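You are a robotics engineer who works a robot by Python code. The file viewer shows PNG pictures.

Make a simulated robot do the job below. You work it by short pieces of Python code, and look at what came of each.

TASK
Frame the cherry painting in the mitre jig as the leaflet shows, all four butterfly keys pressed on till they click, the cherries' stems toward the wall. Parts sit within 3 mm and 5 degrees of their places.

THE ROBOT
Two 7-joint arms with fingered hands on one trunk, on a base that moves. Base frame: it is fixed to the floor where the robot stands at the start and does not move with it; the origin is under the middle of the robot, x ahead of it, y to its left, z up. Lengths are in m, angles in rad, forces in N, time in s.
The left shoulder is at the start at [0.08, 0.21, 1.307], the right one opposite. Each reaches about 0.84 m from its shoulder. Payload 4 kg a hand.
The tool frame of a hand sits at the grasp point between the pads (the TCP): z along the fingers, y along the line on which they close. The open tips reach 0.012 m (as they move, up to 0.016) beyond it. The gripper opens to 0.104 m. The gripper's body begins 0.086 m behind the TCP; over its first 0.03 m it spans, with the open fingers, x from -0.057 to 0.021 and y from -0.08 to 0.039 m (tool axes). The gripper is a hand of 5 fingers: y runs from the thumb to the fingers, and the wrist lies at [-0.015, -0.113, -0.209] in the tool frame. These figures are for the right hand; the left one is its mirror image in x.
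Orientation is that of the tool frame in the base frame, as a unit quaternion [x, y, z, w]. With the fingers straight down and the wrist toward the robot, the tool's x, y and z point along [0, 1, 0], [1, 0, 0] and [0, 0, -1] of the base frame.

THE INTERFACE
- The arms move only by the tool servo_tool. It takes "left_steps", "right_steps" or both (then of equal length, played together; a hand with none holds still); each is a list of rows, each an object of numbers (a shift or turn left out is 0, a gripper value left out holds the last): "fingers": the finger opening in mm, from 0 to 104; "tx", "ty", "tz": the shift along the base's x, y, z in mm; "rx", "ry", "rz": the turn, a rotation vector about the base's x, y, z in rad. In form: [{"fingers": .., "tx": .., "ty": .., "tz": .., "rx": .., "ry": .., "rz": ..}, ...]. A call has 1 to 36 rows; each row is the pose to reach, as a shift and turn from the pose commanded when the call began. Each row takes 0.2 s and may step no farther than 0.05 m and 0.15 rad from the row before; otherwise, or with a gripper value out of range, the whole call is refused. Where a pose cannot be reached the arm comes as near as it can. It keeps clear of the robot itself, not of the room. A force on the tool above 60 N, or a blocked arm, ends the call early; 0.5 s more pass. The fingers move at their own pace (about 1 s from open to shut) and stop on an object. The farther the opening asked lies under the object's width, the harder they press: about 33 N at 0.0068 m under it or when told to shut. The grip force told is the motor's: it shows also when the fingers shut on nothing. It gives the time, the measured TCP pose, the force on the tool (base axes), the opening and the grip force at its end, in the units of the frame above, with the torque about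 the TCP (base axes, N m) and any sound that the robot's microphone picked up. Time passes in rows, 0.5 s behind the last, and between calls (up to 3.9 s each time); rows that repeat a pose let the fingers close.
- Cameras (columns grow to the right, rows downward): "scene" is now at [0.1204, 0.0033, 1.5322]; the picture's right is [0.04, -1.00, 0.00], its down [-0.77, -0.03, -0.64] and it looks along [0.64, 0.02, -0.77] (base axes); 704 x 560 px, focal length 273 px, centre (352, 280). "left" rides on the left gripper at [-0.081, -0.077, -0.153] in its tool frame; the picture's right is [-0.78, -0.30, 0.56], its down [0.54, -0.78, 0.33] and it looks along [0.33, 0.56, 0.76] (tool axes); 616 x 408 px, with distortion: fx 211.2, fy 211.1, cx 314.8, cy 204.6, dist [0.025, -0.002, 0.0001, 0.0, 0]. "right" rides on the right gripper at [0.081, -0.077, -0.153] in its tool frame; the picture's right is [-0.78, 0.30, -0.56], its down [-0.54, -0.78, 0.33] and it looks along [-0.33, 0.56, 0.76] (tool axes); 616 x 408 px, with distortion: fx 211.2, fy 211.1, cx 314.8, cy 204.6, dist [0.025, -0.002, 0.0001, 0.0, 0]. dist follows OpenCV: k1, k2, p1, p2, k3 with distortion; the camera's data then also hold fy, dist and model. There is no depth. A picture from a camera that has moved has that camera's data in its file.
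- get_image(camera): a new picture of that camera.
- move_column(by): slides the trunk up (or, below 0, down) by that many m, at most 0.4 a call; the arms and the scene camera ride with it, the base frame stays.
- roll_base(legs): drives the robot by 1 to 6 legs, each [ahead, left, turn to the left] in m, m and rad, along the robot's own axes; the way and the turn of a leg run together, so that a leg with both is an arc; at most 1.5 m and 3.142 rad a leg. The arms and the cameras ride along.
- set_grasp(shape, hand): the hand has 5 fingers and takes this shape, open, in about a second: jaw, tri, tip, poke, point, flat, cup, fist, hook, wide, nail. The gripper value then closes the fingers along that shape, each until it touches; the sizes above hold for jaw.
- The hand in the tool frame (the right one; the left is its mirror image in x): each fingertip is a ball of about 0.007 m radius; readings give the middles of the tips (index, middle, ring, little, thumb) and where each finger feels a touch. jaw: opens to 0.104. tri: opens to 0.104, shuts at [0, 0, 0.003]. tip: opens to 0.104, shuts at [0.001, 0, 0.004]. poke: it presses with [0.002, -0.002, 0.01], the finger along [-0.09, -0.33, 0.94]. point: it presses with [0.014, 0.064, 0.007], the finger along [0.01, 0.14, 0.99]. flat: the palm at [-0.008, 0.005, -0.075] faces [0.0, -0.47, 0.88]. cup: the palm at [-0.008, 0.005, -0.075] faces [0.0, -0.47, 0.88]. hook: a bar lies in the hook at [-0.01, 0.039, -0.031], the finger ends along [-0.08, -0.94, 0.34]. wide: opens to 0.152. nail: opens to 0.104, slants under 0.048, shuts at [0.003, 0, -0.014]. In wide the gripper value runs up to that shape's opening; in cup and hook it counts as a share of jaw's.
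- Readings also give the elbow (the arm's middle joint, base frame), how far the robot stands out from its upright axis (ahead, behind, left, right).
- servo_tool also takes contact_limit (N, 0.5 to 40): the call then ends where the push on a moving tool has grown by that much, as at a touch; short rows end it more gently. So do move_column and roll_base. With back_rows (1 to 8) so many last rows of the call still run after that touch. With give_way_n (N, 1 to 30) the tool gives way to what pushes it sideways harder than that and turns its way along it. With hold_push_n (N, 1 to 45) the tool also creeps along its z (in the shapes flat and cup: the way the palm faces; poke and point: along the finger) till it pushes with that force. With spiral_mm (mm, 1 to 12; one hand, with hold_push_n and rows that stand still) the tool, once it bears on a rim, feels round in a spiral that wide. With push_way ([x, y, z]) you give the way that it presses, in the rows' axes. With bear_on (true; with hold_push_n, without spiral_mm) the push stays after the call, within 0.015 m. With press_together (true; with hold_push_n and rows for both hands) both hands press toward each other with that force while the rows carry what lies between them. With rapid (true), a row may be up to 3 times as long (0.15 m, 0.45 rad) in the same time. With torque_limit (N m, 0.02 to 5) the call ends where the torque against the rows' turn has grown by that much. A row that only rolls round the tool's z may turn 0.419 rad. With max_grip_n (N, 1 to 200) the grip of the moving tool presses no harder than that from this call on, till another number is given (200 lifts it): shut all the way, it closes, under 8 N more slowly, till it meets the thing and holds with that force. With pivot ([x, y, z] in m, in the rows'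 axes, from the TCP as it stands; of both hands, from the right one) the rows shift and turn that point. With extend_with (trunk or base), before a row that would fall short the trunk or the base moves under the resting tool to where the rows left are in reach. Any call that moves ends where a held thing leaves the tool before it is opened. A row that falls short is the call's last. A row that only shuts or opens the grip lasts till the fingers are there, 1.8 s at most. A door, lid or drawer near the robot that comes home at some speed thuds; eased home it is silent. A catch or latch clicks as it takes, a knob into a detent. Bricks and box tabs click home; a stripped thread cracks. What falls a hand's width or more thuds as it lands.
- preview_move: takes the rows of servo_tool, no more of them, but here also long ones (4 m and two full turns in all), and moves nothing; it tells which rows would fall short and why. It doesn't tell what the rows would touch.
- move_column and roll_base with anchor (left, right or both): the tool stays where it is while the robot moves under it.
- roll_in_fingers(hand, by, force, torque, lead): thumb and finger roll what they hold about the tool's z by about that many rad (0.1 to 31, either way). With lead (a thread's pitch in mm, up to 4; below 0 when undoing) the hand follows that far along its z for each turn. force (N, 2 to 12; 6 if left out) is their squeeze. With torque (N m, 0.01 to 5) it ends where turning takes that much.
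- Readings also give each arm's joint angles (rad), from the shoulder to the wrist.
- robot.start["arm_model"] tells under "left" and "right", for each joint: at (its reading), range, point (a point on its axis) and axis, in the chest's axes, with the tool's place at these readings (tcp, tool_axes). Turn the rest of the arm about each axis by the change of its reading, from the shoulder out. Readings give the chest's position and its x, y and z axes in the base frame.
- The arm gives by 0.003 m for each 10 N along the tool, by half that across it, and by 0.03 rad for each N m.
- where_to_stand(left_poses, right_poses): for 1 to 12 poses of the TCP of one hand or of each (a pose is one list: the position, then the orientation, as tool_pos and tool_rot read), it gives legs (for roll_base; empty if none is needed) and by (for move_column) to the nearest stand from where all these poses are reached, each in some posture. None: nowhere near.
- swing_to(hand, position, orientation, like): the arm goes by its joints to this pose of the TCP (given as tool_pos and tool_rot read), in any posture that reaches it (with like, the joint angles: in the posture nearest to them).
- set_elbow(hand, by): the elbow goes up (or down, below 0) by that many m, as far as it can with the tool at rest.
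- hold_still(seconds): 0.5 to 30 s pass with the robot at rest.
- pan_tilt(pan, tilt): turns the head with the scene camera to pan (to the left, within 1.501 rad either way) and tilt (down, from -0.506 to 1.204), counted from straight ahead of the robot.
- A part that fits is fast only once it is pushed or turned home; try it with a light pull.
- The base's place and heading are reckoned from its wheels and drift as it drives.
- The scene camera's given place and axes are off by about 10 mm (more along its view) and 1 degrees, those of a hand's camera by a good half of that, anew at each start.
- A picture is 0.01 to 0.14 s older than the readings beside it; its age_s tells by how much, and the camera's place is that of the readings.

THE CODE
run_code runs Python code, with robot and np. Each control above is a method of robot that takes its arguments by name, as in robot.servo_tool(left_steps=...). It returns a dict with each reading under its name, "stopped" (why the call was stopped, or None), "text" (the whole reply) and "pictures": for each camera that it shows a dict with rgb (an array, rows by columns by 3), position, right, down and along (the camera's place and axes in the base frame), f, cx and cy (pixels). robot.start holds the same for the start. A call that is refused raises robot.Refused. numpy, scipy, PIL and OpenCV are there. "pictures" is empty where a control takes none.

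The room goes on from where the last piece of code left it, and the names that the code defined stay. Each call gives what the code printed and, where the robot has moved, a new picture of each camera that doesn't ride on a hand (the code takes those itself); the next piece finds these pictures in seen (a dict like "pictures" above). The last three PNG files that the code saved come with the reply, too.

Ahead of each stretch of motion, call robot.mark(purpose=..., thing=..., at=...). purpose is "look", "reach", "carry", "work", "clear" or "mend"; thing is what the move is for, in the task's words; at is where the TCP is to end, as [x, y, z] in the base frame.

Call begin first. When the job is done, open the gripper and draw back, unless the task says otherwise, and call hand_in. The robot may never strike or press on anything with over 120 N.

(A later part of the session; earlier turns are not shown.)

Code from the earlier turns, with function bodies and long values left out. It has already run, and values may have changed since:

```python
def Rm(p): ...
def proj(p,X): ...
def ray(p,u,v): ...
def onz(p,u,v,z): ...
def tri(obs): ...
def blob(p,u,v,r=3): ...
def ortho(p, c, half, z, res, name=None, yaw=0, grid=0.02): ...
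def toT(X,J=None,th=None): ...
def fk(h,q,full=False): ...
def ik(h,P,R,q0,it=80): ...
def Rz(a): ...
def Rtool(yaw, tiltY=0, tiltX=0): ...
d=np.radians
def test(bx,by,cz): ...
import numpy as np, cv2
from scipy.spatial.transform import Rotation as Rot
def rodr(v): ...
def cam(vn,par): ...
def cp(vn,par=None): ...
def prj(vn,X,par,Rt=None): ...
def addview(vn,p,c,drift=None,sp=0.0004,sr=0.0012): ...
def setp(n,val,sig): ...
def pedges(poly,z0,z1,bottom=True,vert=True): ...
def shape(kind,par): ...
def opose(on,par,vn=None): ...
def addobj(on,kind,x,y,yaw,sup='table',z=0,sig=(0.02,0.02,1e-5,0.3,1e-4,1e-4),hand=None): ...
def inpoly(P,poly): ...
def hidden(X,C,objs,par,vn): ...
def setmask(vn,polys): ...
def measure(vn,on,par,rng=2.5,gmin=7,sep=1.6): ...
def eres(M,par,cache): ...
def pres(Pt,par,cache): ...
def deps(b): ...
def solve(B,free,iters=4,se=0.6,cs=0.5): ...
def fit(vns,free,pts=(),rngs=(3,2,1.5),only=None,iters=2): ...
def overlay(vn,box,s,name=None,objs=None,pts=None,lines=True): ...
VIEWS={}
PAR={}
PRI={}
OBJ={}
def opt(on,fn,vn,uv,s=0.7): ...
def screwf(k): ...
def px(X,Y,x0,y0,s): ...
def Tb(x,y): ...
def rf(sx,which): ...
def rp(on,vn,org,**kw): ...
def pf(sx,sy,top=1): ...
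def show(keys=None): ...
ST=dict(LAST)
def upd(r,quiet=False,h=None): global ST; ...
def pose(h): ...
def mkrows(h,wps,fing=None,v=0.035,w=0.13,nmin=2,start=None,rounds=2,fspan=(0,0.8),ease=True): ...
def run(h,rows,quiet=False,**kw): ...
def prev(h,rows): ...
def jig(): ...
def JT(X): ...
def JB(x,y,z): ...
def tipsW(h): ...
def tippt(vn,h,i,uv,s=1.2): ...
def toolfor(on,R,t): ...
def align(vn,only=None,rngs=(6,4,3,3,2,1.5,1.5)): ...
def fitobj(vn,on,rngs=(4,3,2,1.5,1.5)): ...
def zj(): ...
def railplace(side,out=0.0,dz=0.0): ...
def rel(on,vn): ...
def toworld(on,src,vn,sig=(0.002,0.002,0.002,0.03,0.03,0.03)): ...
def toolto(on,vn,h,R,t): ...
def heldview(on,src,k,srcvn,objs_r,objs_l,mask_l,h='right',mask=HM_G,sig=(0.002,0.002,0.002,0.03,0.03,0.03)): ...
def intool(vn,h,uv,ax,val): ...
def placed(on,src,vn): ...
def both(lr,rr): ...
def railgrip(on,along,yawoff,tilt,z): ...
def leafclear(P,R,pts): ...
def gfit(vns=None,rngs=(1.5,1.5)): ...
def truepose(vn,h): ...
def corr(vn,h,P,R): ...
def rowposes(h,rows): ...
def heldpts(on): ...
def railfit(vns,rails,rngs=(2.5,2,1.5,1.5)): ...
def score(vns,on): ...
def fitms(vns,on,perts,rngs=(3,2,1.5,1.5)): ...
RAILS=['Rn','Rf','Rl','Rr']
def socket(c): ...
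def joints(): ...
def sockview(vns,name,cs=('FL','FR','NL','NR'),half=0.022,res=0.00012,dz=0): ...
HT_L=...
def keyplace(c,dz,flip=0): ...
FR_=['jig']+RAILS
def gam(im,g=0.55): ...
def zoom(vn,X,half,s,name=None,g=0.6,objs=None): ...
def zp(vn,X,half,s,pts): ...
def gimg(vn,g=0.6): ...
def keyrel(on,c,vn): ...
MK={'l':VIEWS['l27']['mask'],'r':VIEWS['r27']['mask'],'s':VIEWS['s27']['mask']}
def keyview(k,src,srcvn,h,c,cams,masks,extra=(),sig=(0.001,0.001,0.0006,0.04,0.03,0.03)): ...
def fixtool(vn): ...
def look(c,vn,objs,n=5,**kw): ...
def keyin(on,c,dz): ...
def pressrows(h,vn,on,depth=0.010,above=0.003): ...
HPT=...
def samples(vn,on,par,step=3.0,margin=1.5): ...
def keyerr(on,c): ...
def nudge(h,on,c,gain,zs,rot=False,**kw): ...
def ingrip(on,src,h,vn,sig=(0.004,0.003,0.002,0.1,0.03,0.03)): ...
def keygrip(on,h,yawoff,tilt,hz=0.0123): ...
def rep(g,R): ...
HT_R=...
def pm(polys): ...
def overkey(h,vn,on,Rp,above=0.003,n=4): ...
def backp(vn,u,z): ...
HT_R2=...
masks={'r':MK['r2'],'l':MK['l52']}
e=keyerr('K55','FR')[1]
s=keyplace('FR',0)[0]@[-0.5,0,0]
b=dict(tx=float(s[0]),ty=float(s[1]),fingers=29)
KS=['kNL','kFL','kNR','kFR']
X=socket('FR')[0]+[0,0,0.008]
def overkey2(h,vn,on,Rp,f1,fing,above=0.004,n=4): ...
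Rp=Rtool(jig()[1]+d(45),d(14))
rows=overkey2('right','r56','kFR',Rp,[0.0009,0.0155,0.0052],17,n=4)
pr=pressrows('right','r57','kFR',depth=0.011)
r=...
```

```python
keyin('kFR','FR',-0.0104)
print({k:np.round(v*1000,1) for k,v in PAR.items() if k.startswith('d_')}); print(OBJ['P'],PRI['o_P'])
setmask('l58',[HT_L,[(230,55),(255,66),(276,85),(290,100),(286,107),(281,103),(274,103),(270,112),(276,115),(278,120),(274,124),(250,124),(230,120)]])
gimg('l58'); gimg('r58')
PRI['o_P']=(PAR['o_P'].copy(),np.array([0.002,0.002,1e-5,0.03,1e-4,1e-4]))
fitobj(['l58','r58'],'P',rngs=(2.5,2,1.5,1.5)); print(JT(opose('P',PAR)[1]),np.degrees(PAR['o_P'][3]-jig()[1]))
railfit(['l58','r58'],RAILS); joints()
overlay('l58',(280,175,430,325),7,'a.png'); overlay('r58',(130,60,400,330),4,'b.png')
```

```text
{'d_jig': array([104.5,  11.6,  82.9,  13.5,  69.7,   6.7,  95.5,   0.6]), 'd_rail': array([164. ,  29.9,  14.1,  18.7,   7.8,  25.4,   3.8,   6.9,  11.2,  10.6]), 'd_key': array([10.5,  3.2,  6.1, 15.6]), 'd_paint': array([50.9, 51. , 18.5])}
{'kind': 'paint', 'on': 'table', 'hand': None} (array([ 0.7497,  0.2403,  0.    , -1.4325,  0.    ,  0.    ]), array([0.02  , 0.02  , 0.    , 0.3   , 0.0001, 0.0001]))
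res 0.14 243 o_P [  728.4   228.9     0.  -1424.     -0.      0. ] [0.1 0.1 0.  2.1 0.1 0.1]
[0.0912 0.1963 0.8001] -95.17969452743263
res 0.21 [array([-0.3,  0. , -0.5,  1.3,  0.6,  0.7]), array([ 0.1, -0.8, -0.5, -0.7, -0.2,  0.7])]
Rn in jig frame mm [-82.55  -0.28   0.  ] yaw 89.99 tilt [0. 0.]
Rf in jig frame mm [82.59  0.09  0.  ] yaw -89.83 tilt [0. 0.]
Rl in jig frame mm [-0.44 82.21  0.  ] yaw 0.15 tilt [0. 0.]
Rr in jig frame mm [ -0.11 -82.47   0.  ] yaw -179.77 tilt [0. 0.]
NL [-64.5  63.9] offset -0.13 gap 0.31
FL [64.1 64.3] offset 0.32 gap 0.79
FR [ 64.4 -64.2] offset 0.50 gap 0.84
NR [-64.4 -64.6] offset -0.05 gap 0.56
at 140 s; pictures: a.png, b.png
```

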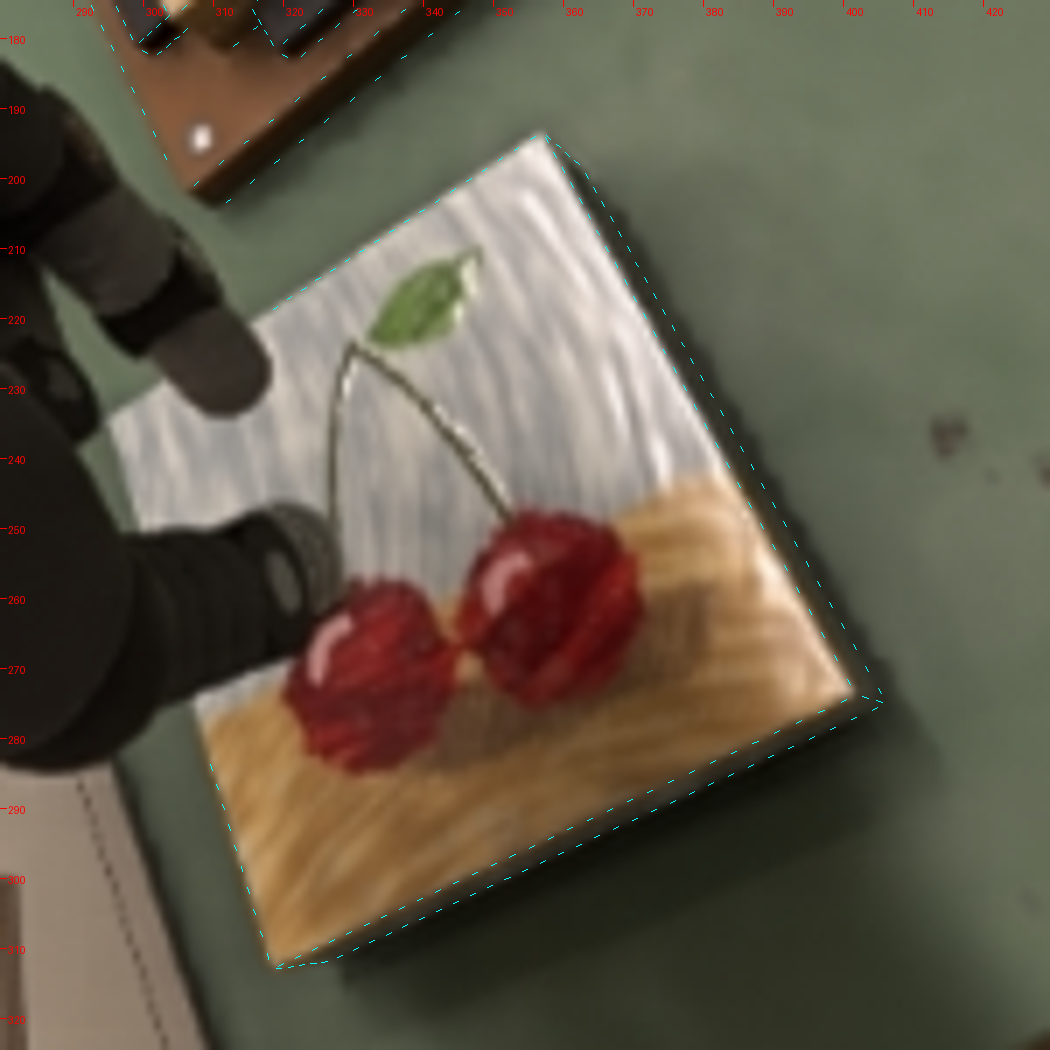

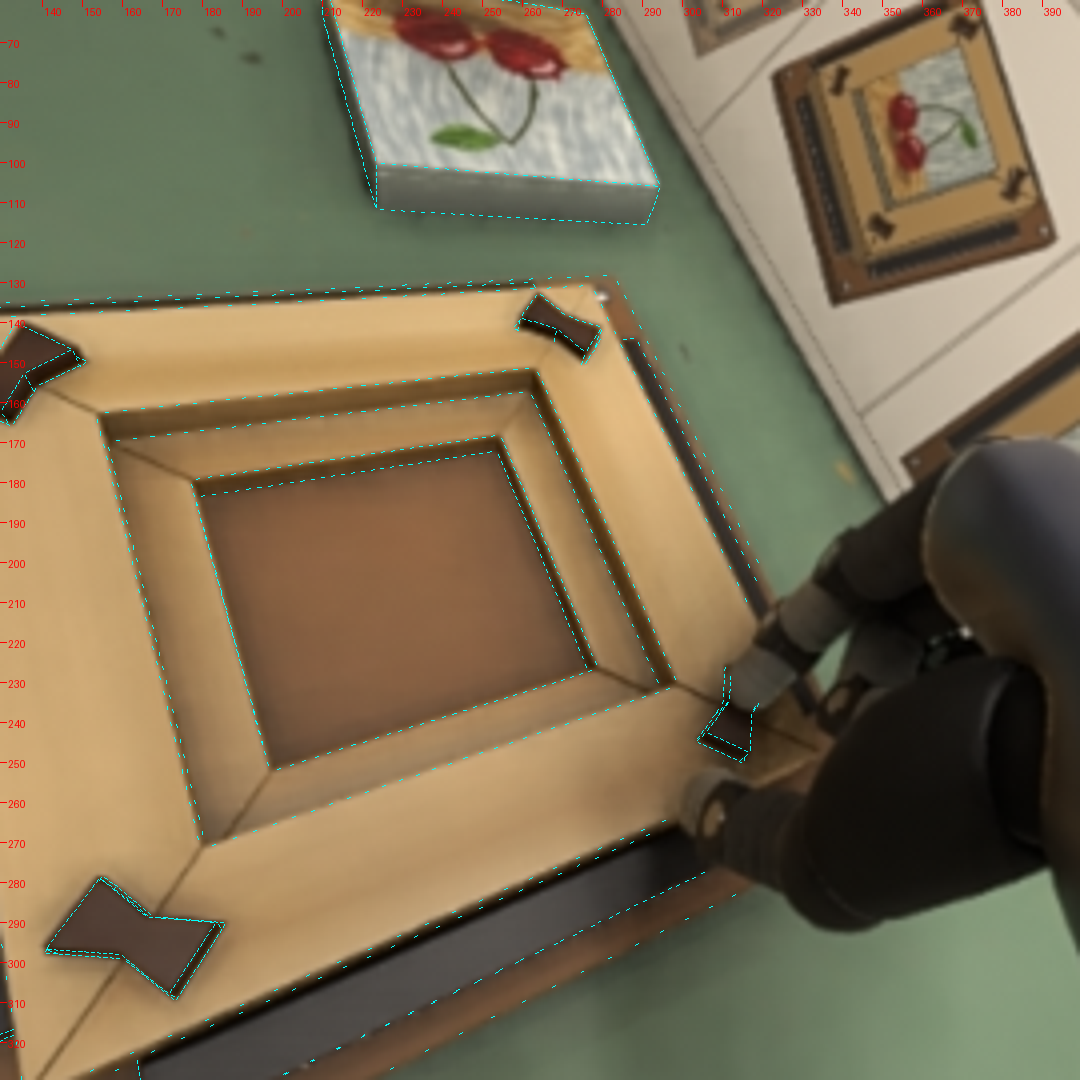

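```python
Rg=Rtool(PAR['o_P'][3]); cP=opose('P',PAR)[1]; gP=cP+[0,0,0.0185-0.0005]-Rg@np.array([0.004,0,0])
Pc,Rc=corr('l58','left',gP+[0,0,0.004],Rg)
P0,R0=pose('right')
rr=mkrows('right',[(P0+[0,0,0.025],R0),(JB(0.0,-0.19,0.90),Rtool(jig()[1]+d(70)))],v=0.035,w=0.1)
lr=mkrows('left',[(Pc,Rc)],v=0.014)
lr=[lr[0]]*0+lr
# painting at its place, for the reach check
Pp=JB(0,0,0.8304+0.004)+[0,0,0.018]; Rpl=Rtool(jig()[1])
print(robot.preview_move(left_steps=mkrows('left',[(Pc,Rc),(Pc+[0,0,0.05],Rc),(Pp+[0,0,0.02],Rpl),(Pp,Rpl)],v=0.04,w=0.14))['text'][:300])
a,b=both(lr,rr); print(len(lr),len(rr),robot.preview_move(left_steps=a,right_steps=b)['text'][:60])
robot.mark(purpose='reach',thing='cherry painting',at=[float(x) for x in gP])
r=robot.set_grasp(shape='wide',hand='left'); upd(r,True,'left'); print(r['left_grip_width'],r['left_fingertips'])
lr=mkrows('left',[(Pc,Rc)],v=0.011,fing=120,fspan=(0,0.5))
a,b=both(lr,rr)
r=robot.servo_tool(left_steps=a,right_steps=b); upd(r,True,'left'); print(r['stopped'],r['left_tool_pos'],Pc,r['left_grip_width'],r['left_fingertips'],r.get('left_touch'),r['left_ft_force'])
look('left','l59',FR_+KS+['P'],n=8); look('right','r59',FR_+KS+['P'],n=8)
overlay('l59',(100,0,560,408),2.5,'a.png'); overlay('r59',(100,0,500,300),3,'b.png')
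```

```text
every row is in reach
left fingertips at the last pose, as now bent (base frame): [[0.699, 0.02, 0.849], [0.68, 0.024, 0.9], [0.673, 0.039, 0.909], [0.668, 0.049, 0.915], [0.671, 0.013, 0.85]]
6 8 every row is in reach
left fingertips at the last pose, as n
0.1496 [[-0.0052, 0.0805, -0.012], [0.0109, 0.0809, -0.0121], [0.0281, 0.0763, -0.0132], [0.0471, 0.0689, -0.0277], [0.0, -0.082, -0.0141]]
None [0.7252, 0.2284, 0.8211] [0.7261 0.2287 0.8206] 0.1189 [[-0.0057, 0.0598, 0.0016], [0.0113, 0.0643, -0.0001], [0.0266, 0.0674, -0.0033], [0.0434, 0.0655, -0.0253], [0.0, -0.0578, 0.0]] None [0.6, 0.2, 0.4]
at 143 s; pictures: scene, a.png, b.png
```

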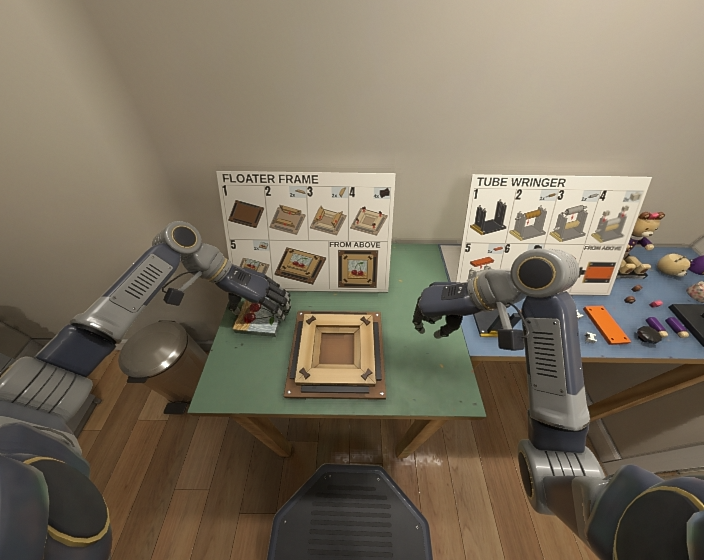

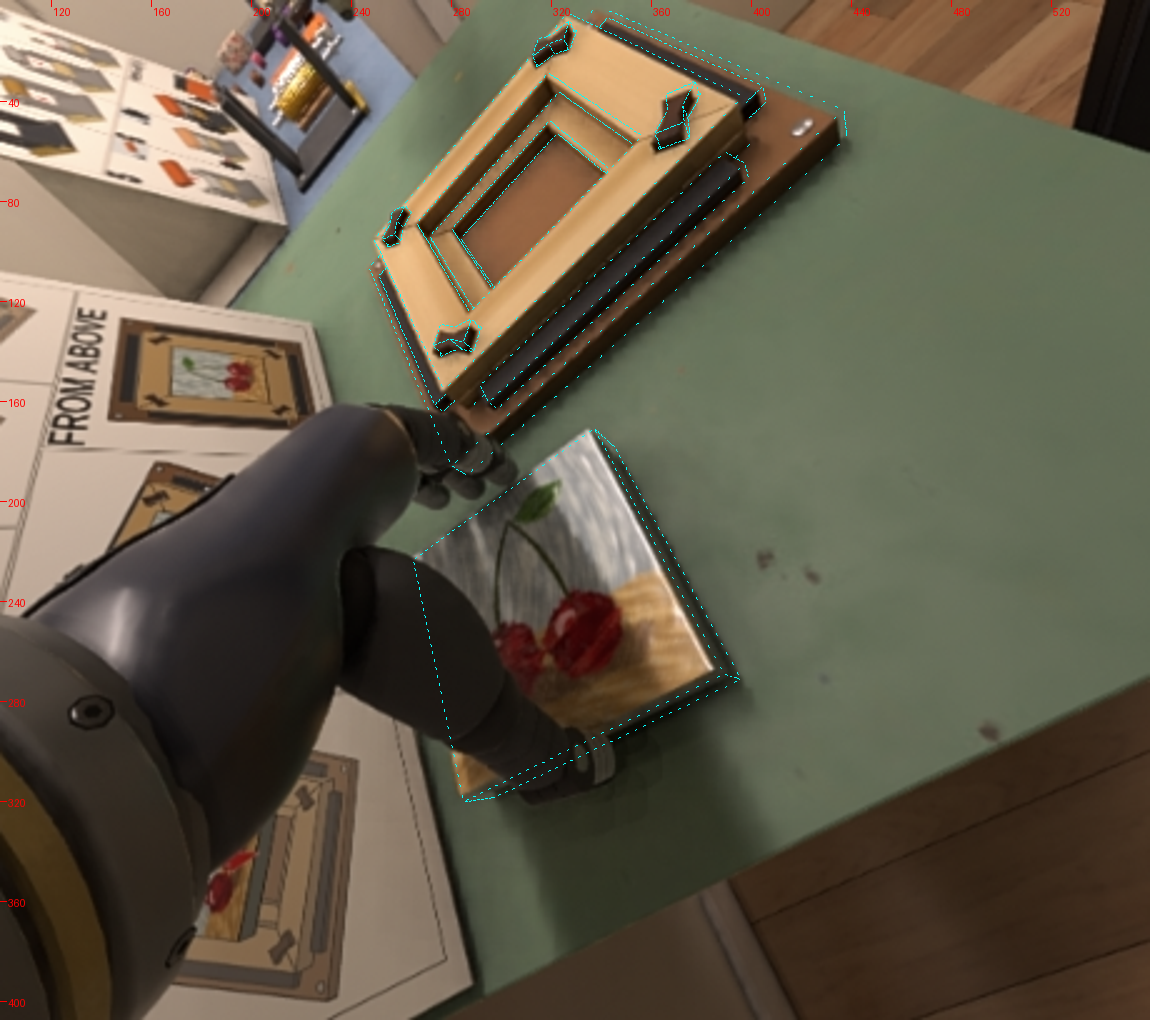

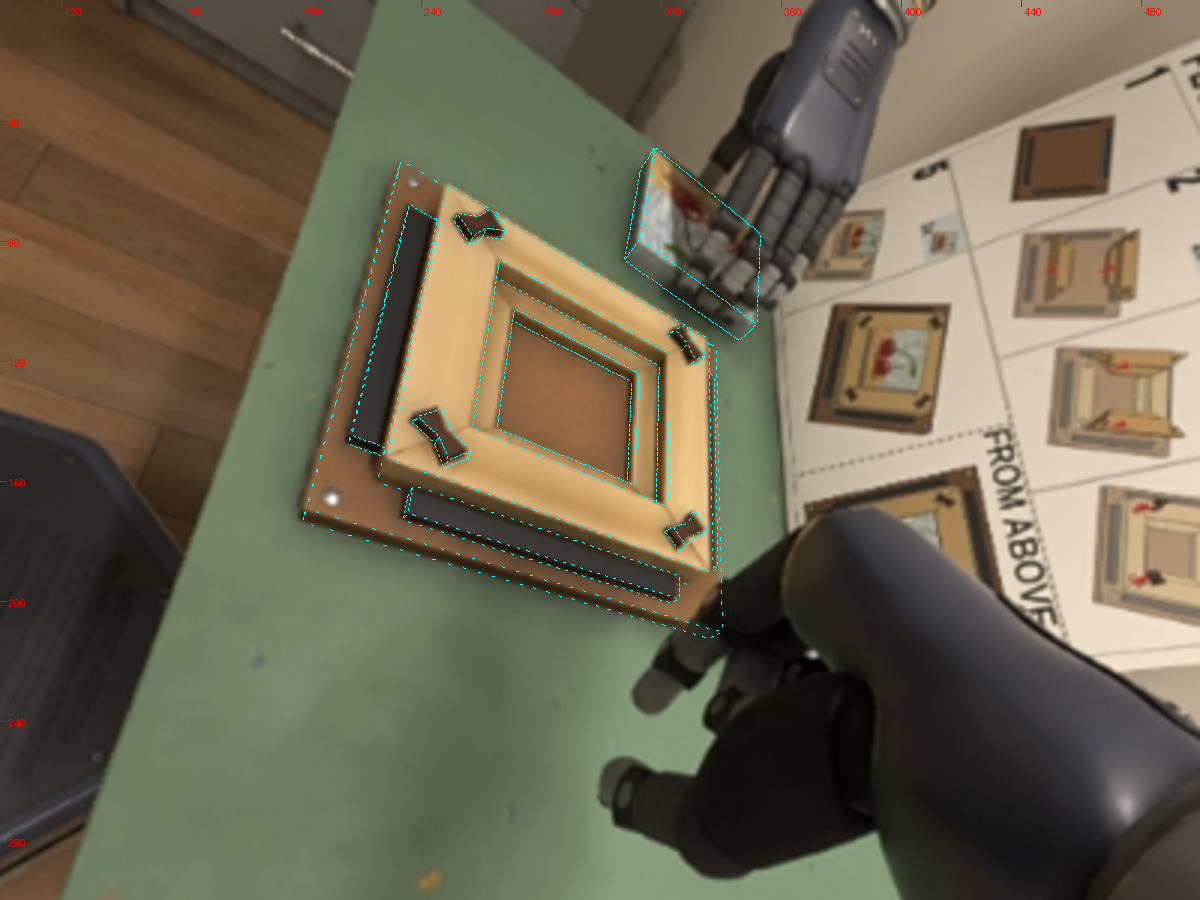

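```python
HW_L=[(150,240),(205,180),(240,160),(275,160),(300,178),(308,190),(298,199),(272,206),(262,208),(250,216),(280,230),(300,258),(312,278),(330,290),(347,293),(347,312),(335,322),(308,322),(268,298),(237,276),(200,350),(170,408),(0,408),(0,250)]
setmask('l59',[HW_L]); MK['lw']=VIEWS['l59']['mask']; align('l59',only=FR_+['P'],rngs=(4,3,2,1.5,1.5))
setmask('r59',[HT_R,[(322,85),(360,30),(365,0),(415,0),(380,90),(350,108),(325,104)]]); align('r59',only=FR_,rngs=(4,3,2,1.5,1.5))
Pt,Rt=truepose('l59','left'); tips=np.array(ST['left_fingertips'])@Rt.T+Pt
print(np.round((tips-cP)@Rz(PAR['o_P'][3])*1000,1))
gP=cP+[0,0,0.0185-0.0026]-Rg@np.array([0.004,0,0])
Pc,Rc=corr('l59','left',gP,Rg); dl=(Pc-pose('left')[0])*1000; print(dl,np.degrees(Rot.from_matrix(Rc@pose('left')[1].T).as_rotvec()))
rows=mkrows('left',[(Pc,Rc)],v=0.003,w=0.02,nmin=3)
for q in rows: q['fingers']=129
print(rows)
r=run('left',rows,quiet=True); print(r['stopped'],r['left_tool_pos'],Pc,r['left_grip_width'],r['left_fingertips'],r.get('left_touch'),r['left_ft_force'])
look('left','l60',FR_+KS+['P'],n=8); VIEWS['l60']['mask']=MK['lw']; align('l60',only=FR_+['P'],rngs=(4,3,2,1.5,1.5))
Pt,Rt=truepose('l60','left'); err=Rz(PAR['o_P'][3]).T@(Pt-gP)*1000; print('err',err)
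if abs(err[2])<1.2 and abs(err[0])<3:
    r=run('left',[dict(fingers=80)],quiet=True,max_grip_n=14); print(r['stopped'],r['left_tool_pos'],r['left_grip_width'],r['left_finger_force'],r['left_fingertips'],r.get('left_touch'),r['left_ft_force'])
    look('left','l61',FR_+KS+['P'],n=8); VIEWS['l61']['mask']=MK['lw']; align('l61',only=FR_,rngs=(4,3,2,1.5,1.5))
    overlay('l61',(240,150,420,330),6,'a.png')
    look('right','r61',FR_+KS+['P'],n=8); VIEWS['r61']['mask']=VIEWS['r59']['mask']; align('r61',only=FR_,rngs=(4,3,2,1.5,1.5)); overlay('r61',(295,35,385,125),11,'b.png')
```

```text
l59 res 0.16 [-1.8  0.1  0.7 -0.1  2.6  1.2] 764
r59 res 0.19 [ 0.8  0.   0.3  0.9 -2.1 -0.8] 760
[[ 60.4 -10.   19.6]
 [ 64.9   7.   21.3]
 [ 67.9  22.3  24.5]
 [ 66.   39.1  46.4]
 [-57.2  -4.5  21. ]]
[ 0.311   0.6242 -5.1885] [ 0.1287 -0.0838 -0.0633]
[{'tx': 0.09245907528110386, 'ty': 0.18557923088818873, 'tz': -1.5425244558171514, 'rx': 0.0006676082860495712, 'ry': -0.0004349589082178602, 'rz': -0.00032824894447746906, 'fingers': 129}, {'tx': 0.2605664848828182, 'ty': 0.5229960143212364, 'tz': -4.34711437548474, 'rx': 0.0018814415334123746, 'ry': -0.0012257932867957531, 'rz': -0.0009250652071638182, 'fingers': 129}, {'tx': 0.3109987077634102, 'ty': 0.6242210493511702, 'tz': -5.188491351384994, 'rx': 0.00224559150762121, 'ry': -0.001463043600369117, 'rz': -0.0011041100859697324, 'fingers': 129}]
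None [0.7252, 0.2298, 0.8163] [0.7255 0.229  0.8159] 0.1297 [[-0.0063, 0.0708, -0.0046], [0.0109, 0.0725, -0.0041], [0.0264, 0.072, -0.0068], [0.0431, 0.0675, -0.0282], [-0.0003, -0.0719, -0.0056]] None [0.5, -0.3, 0.3]
l60 res 0.14 [-1.2 -0.7  0.1 -0.1  0.9  1.9] 751
err [-0.4634 -0.7375  0.1767]
None [0.7251, 0.2285, 0.8175] 0.0953 13.9 [[-0.0066, 0.0533, 0.0039], [0.0102, 0.0527, 0.0036], [0.0267, 0.0538, -0.0002], [0.042, 0.0468, -0.0145], [0.0003, -0.0599, 0.002]] [[-0.0059, 0.0476, 0.0002], [0.0119, 0.0486, 0.0037], [0.0278, 0.0481, 0.0002], None, [-0.0004, -0.0527, -0.0013]] [0.0, 0.2, 2.7]
l61 res 0.16 [-0.9  1.4  0.7 -1.1  1.3  0. ] 659
r61 res 0.18 [ 0.8  0.1  0.2  0.8 -2.  -0.8] 762
at 145 s; pictures: scene, a.png, b.png
```

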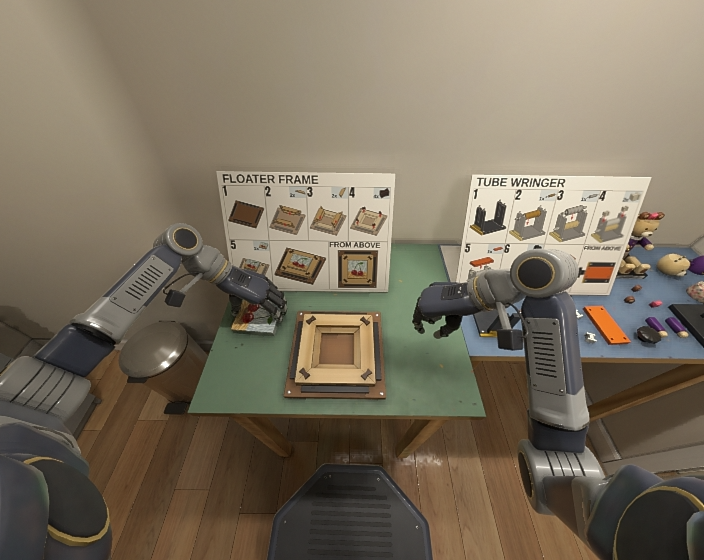

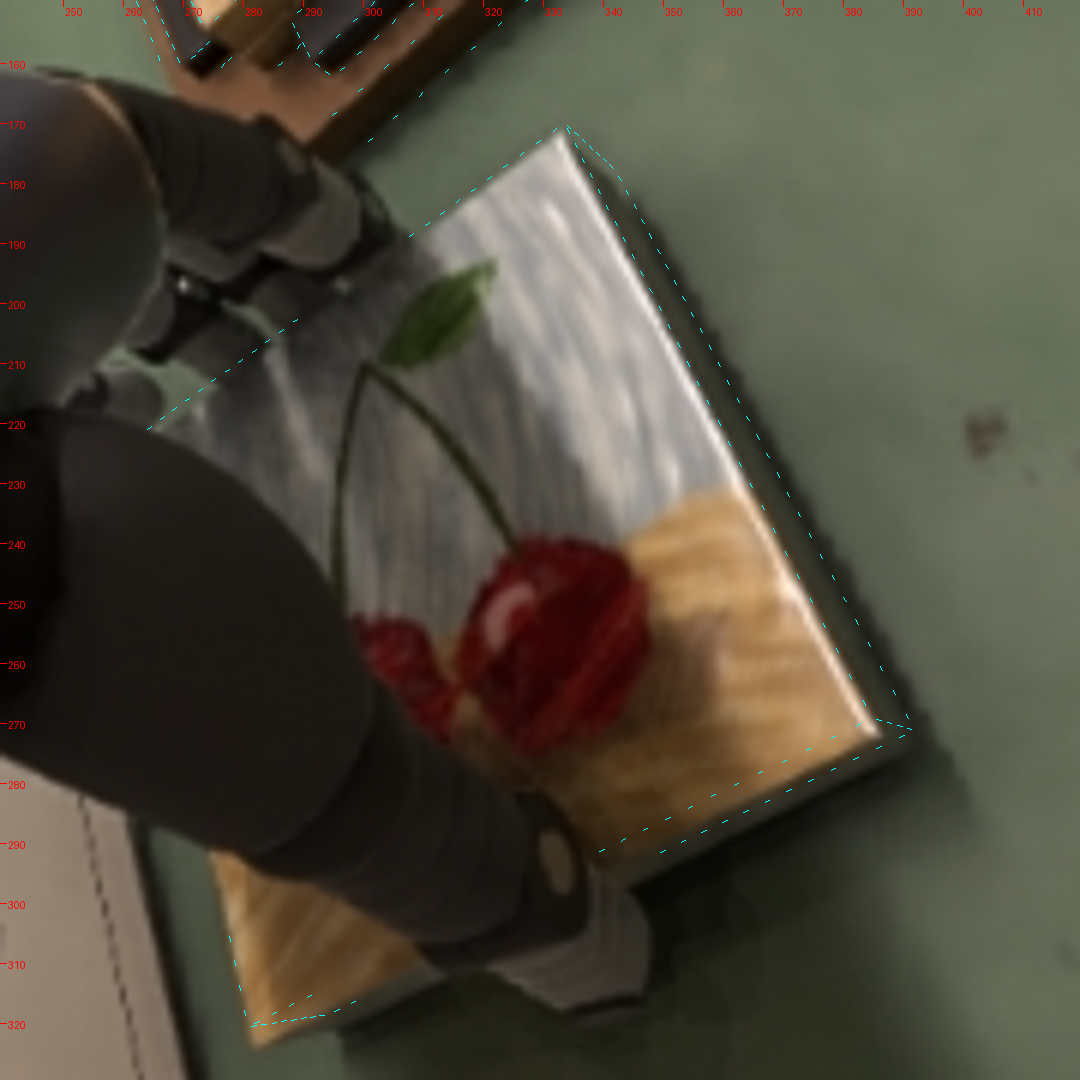

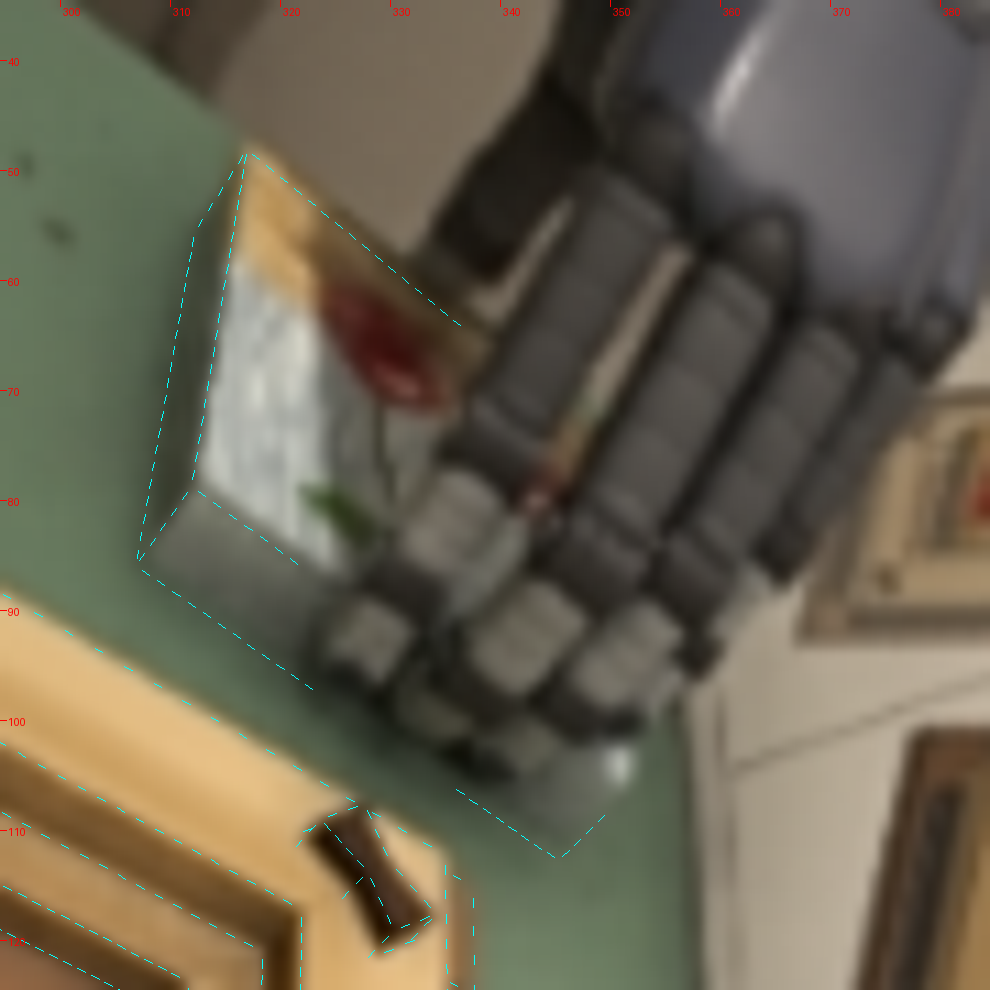

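```python
HW_L=[(150,240),(205,180),(240,159),(284,167),(302,178),(307,190),(298,200),(276,214),(268,221),(284,232),(300,258),(314,276),(333,283),(346,296),(350,312),(340,322),(318,315),(285,298),(237,276),(200,350),(170,408),(0,408),(0,250)]
setmask('l61',[HW_L]); MK['lw']=VIEWS['l61']['mask']; gimg('l61'); gimg('r61')
x0=PAR['o_P'].copy(); x0[2]=0.8001
OBJ['P61']=dict(kind='paint',on=None,hand=None); setp('o_P61',x0,(0.002,0.002,0.001,0.03,0.02,0.02))
for v in('l61','r61'): VIEWS[v]['objs']=FR_+KS+['P61']
fitobj(['l61','r61'],'P61',rngs=(4,3,2,1.5,1.5))
ingrip('Ph','P61','left','l61',sig=(0.001,0.001,0.002,0.02,0.04,0.04)); print(PAR['o_Ph'])
robot.mark(purpose='carry',thing='cherry painting',at=[float(x) for x in JB(0,0,0.841)])
r=run('left',[dict(tz=2),dict(tz=5),dict(tz=9),dict(tz=12)],quiet=True); print(r['stopped'],r['left_tool_pos'],r['left_grip_width'],r['left_finger_force'],r['left_fingertips'],r.get('left_touch'),r['left_ft_force'])
look('left','l62',FR_+KS+['Ph'],n=8); VIEWS['l62']['mask']=MK['lw']; align('l62',only=FR_,rngs=(4,3,2,1.5,1.5)); gimg('l62')
look('right','r62',FR_+KS+['Ph'],n=8); VIEWS['r62']['mask']=VIEWS['r59']['mask']; align('r62',only=FR_,rngs=(4,3,2,1.5,1.5)); gimg('r62')
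overlay('l62',(240,150,420,330),6,'a.png'); overlay('r62',(295,35,385,125),11,'b.png')
```

```text
res 0.14 156 o_P61 [  728.7   231.1   800.2 -1415.7    -0.2   -15.3] [0.1 0.1 0.2 2.  4.4 4.5]
[ 0.0051  0.0025 -0.0175 -1.5622 -0.0003 -0.0186]
None [0.7246, 0.23, 0.8269] 0.092 14.1 [[-0.0066, 0.0533, 0.0039], [0.0102, 0.0527, 0.0036], [0.0267, 0.0538, -0.0002], [0.0426, 0.0457, -0.0141], [-0.0003, -0.059, 0.0017]] [[-0.0064, 0.0479, -0.0009], [0.0109, 0.0483, 0.0045], [0.0269, 0.0478, 0.0], None, [0.0001, -0.0549, -0.0008]] [-0.8, -0.1, -0.3]
l62 res 0.14 [-0.3 -1.2  0.  -0.8  1.3 -0.1] 670
r62 res 0.18 [ 0.8  0.   0.2  0.8 -1.9 -0.8] 762
at 147 s; pictures: scene, a.png, b.png
```

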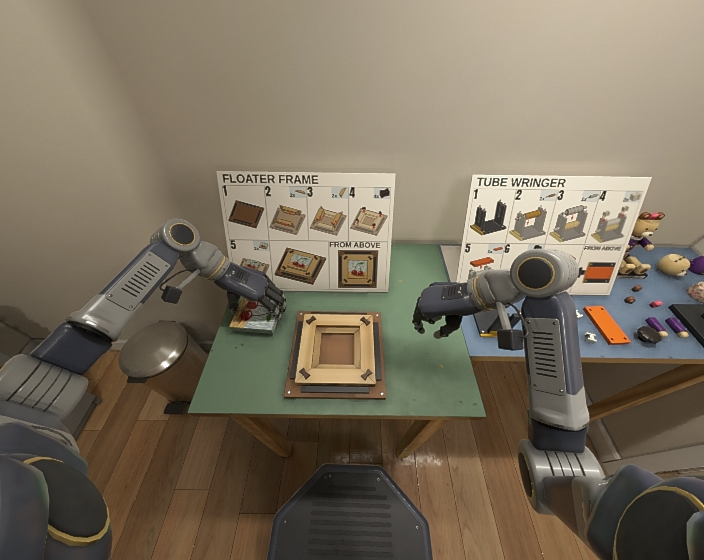

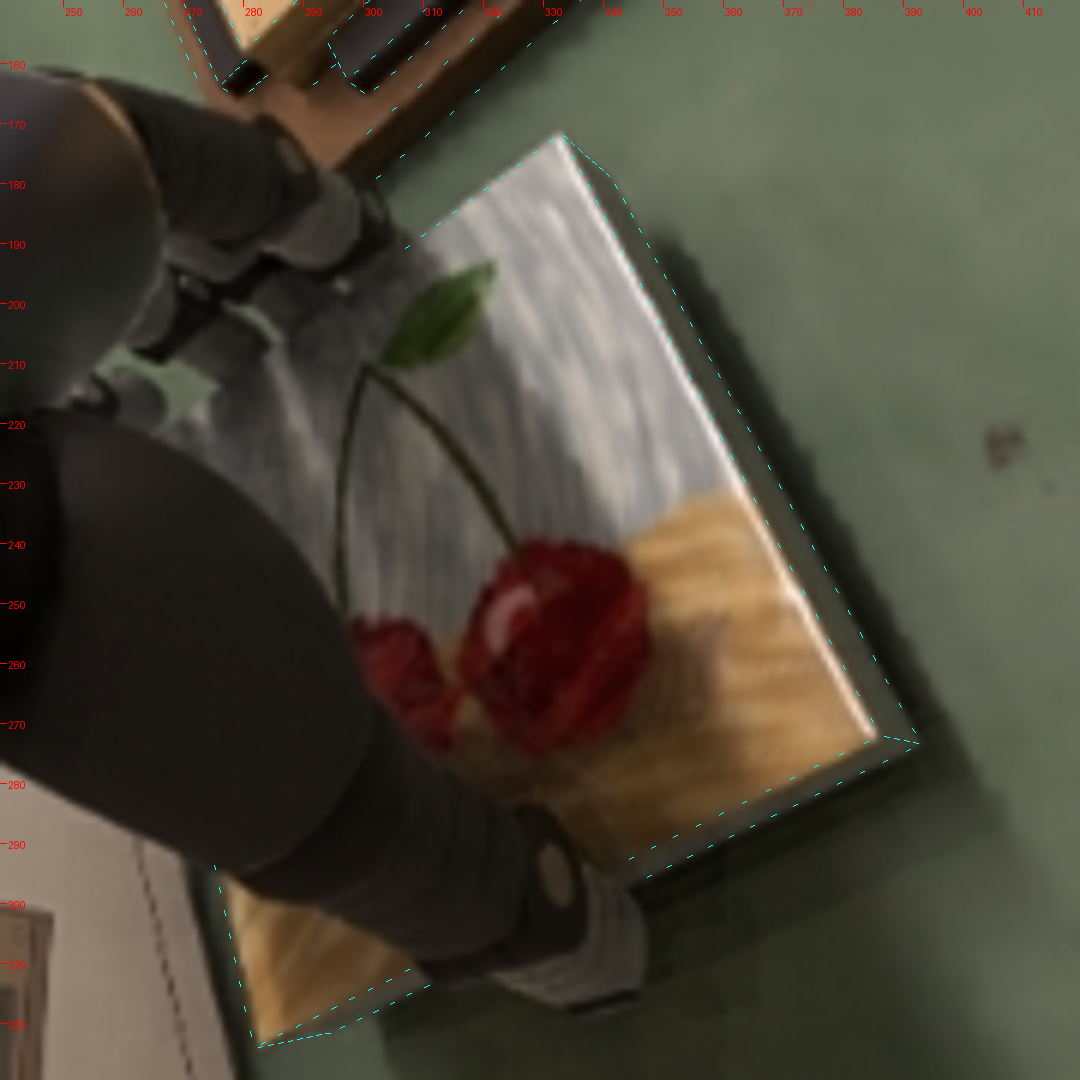

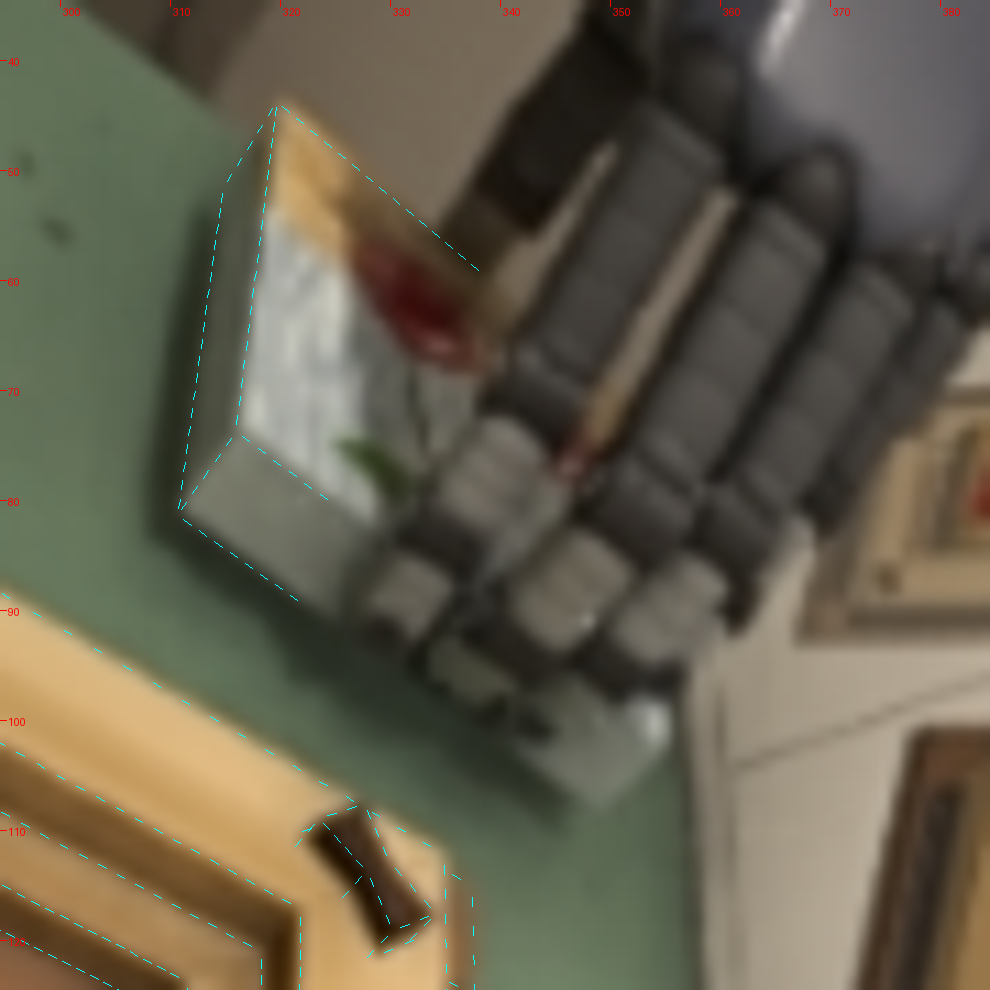

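```python
toworld('P62','Ph','l62',(0.001,0.001,0.001,0.02,0.02,0.02))
for v in('l62','r62'): VIEWS[v]['objs']=FR_+KS+['P62']
fitobj(['l62','r62'],'P62',rngs=(2,1.5,1.5)); ingrip('Ph','P62','left','l62',sig=(0.001,0.001,0.002,0.02,0.04,0.04)); print(PAR['o_Ph'])
def opening():
    c=np.mean([socket(k)[0] for k in('NL','FL','FR','NR')],0); c2=np.array([(JT(opose('Rn',PAR)[1])[0]+JT(opose('Rf',PAR)[1])[0])/2,(JT(opose('Rl',PAR)[1])[1]+JT(opose('Rr',PAR)[1])[1])/2])
    return JB(c2[0],c2[1],c[2]),jig()[1]+d(0.12)
cO,yO=opening(); print(JT(cO))
Pn,Rn=toolfor('Ph',Rz(yO),cO+[0,0,0.0045]); P0,R0=pose('left')
wps=[(P0+Rz(jig()[1])@[-0.004,0,0.045],rodr([0,0,d(4)])@R0),(Pn+[0,0,0.022],Rn),(Pn,Rn)]
lr=mkrows('left',wps,v=0.022,w=0.125)
hp=heldpts('Ph')
for P,R in rowposes('left',lr):
    Q=np.array([JT(P+R@q) for q,_ in hp]); over=(np.abs(Q[:,:2]).max(1)<0.105)
    print(np.round(JT(P),3),'leaf',leafclear(P,R,hp).min(),'low %.4f'%Q[:,2].min(),'over jig',over.any())
assert robot.preview_move(left_steps=lr)['text'].startswith('every row')
r=run('left',lr,quiet=True); print(r['stopped'],r['left_tool_pos'],Pn,r['left_grip_width'],r['left_finger_force'],r['left_fingertips'],r.get('left_touch'),r['left_ft_force'])
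look('left','l63',FR_+KS+['Ph'],n=8); VIEWS['l63']['mask']=MK['lw']
look('right','r63',FR_+KS+['Ph'],n=8)
overlay('l63',(180,90,480,390),4,'a.png'); overlay('r63',(195,20,395,220),6,'b.png')
```

```text
res 0.12 154 o_P62 [  729.    232.6   810.4 -1419.1   -11.2   -25.9] [0.1 0.1 0.2 2.  4.3 4.7]
[ 0.005   0.0024 -0.0182 -1.5662 -0.0107 -0.0266]
[ 0.     -0.0001  0.8305]
[0.087 0.198 0.839] leaf 30.0 low 0.8183 over jig False
[0.084 0.195 0.859] leaf 44.0 low 0.8388 over jig False
[0.078 0.183 0.87 ] leaf 57.0 low 0.8494 over jig False
[0.075 0.175 0.871] leaf 56.0 low 0.8512 over jig False
[0.07  0.164 0.872] leaf 56.0 low 0.8524 over jig False
[0.064 0.148 0.873] leaf 59.0 low 0.8528 over jig True
[0.058 0.133 0.873] leaf 62.0 low 0.8532 over jig True
[0.052 0.117 0.873] leaf 66.0 low 0.8536 over jig True
[0.045 0.102 0.873] leaf 72.0 low 0.8540 over jig True
[0.039 0.086 0.874] leaf 78.0 low 0.8544 over jig True
[0.033 0.071 0.874] leaf 85.0 low 0.8548 over jig True
[0.027 0.055 0.874] leaf 93.0 low 0.8553 over jig True
[0.021 0.04  0.874] leaf 102.0 low 0.8557 over jig True
[0.015 0.024 0.875] leaf 111.0 low 0.8561 over jig True
[0.011 0.015 0.874] leaf 119.0 low 0.8558 over jig True
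[0.008 0.006 0.873] leaf 126.0 low 0.8548 over jig True
[ 0.003 -0.005  0.859] leaf 124.0 low 0.8414 over jig True
[ 0.003 -0.005  0.853] leaf 120.0 low 0.8350 over jig True
stopped in row 4 (left hand): the held thing left the tool; the commanded pose is now the measured one [0.7212, 0.2252, 0.8592] [0.6899 0.0121 0.8531] 0.0785 13.5 [[-0.0065, 0.0405, 0.0046], [0.0111, 0.0441, 0.0044], [0.0287, 0.0475, -0.0003], [0.0426, 0.0457, -0.0141], [0.0002, -0.0369, 0.0053]] None [-0.1, -0.1, -0.2]
at 148 s; pictures: scene, a.png, b.png
```

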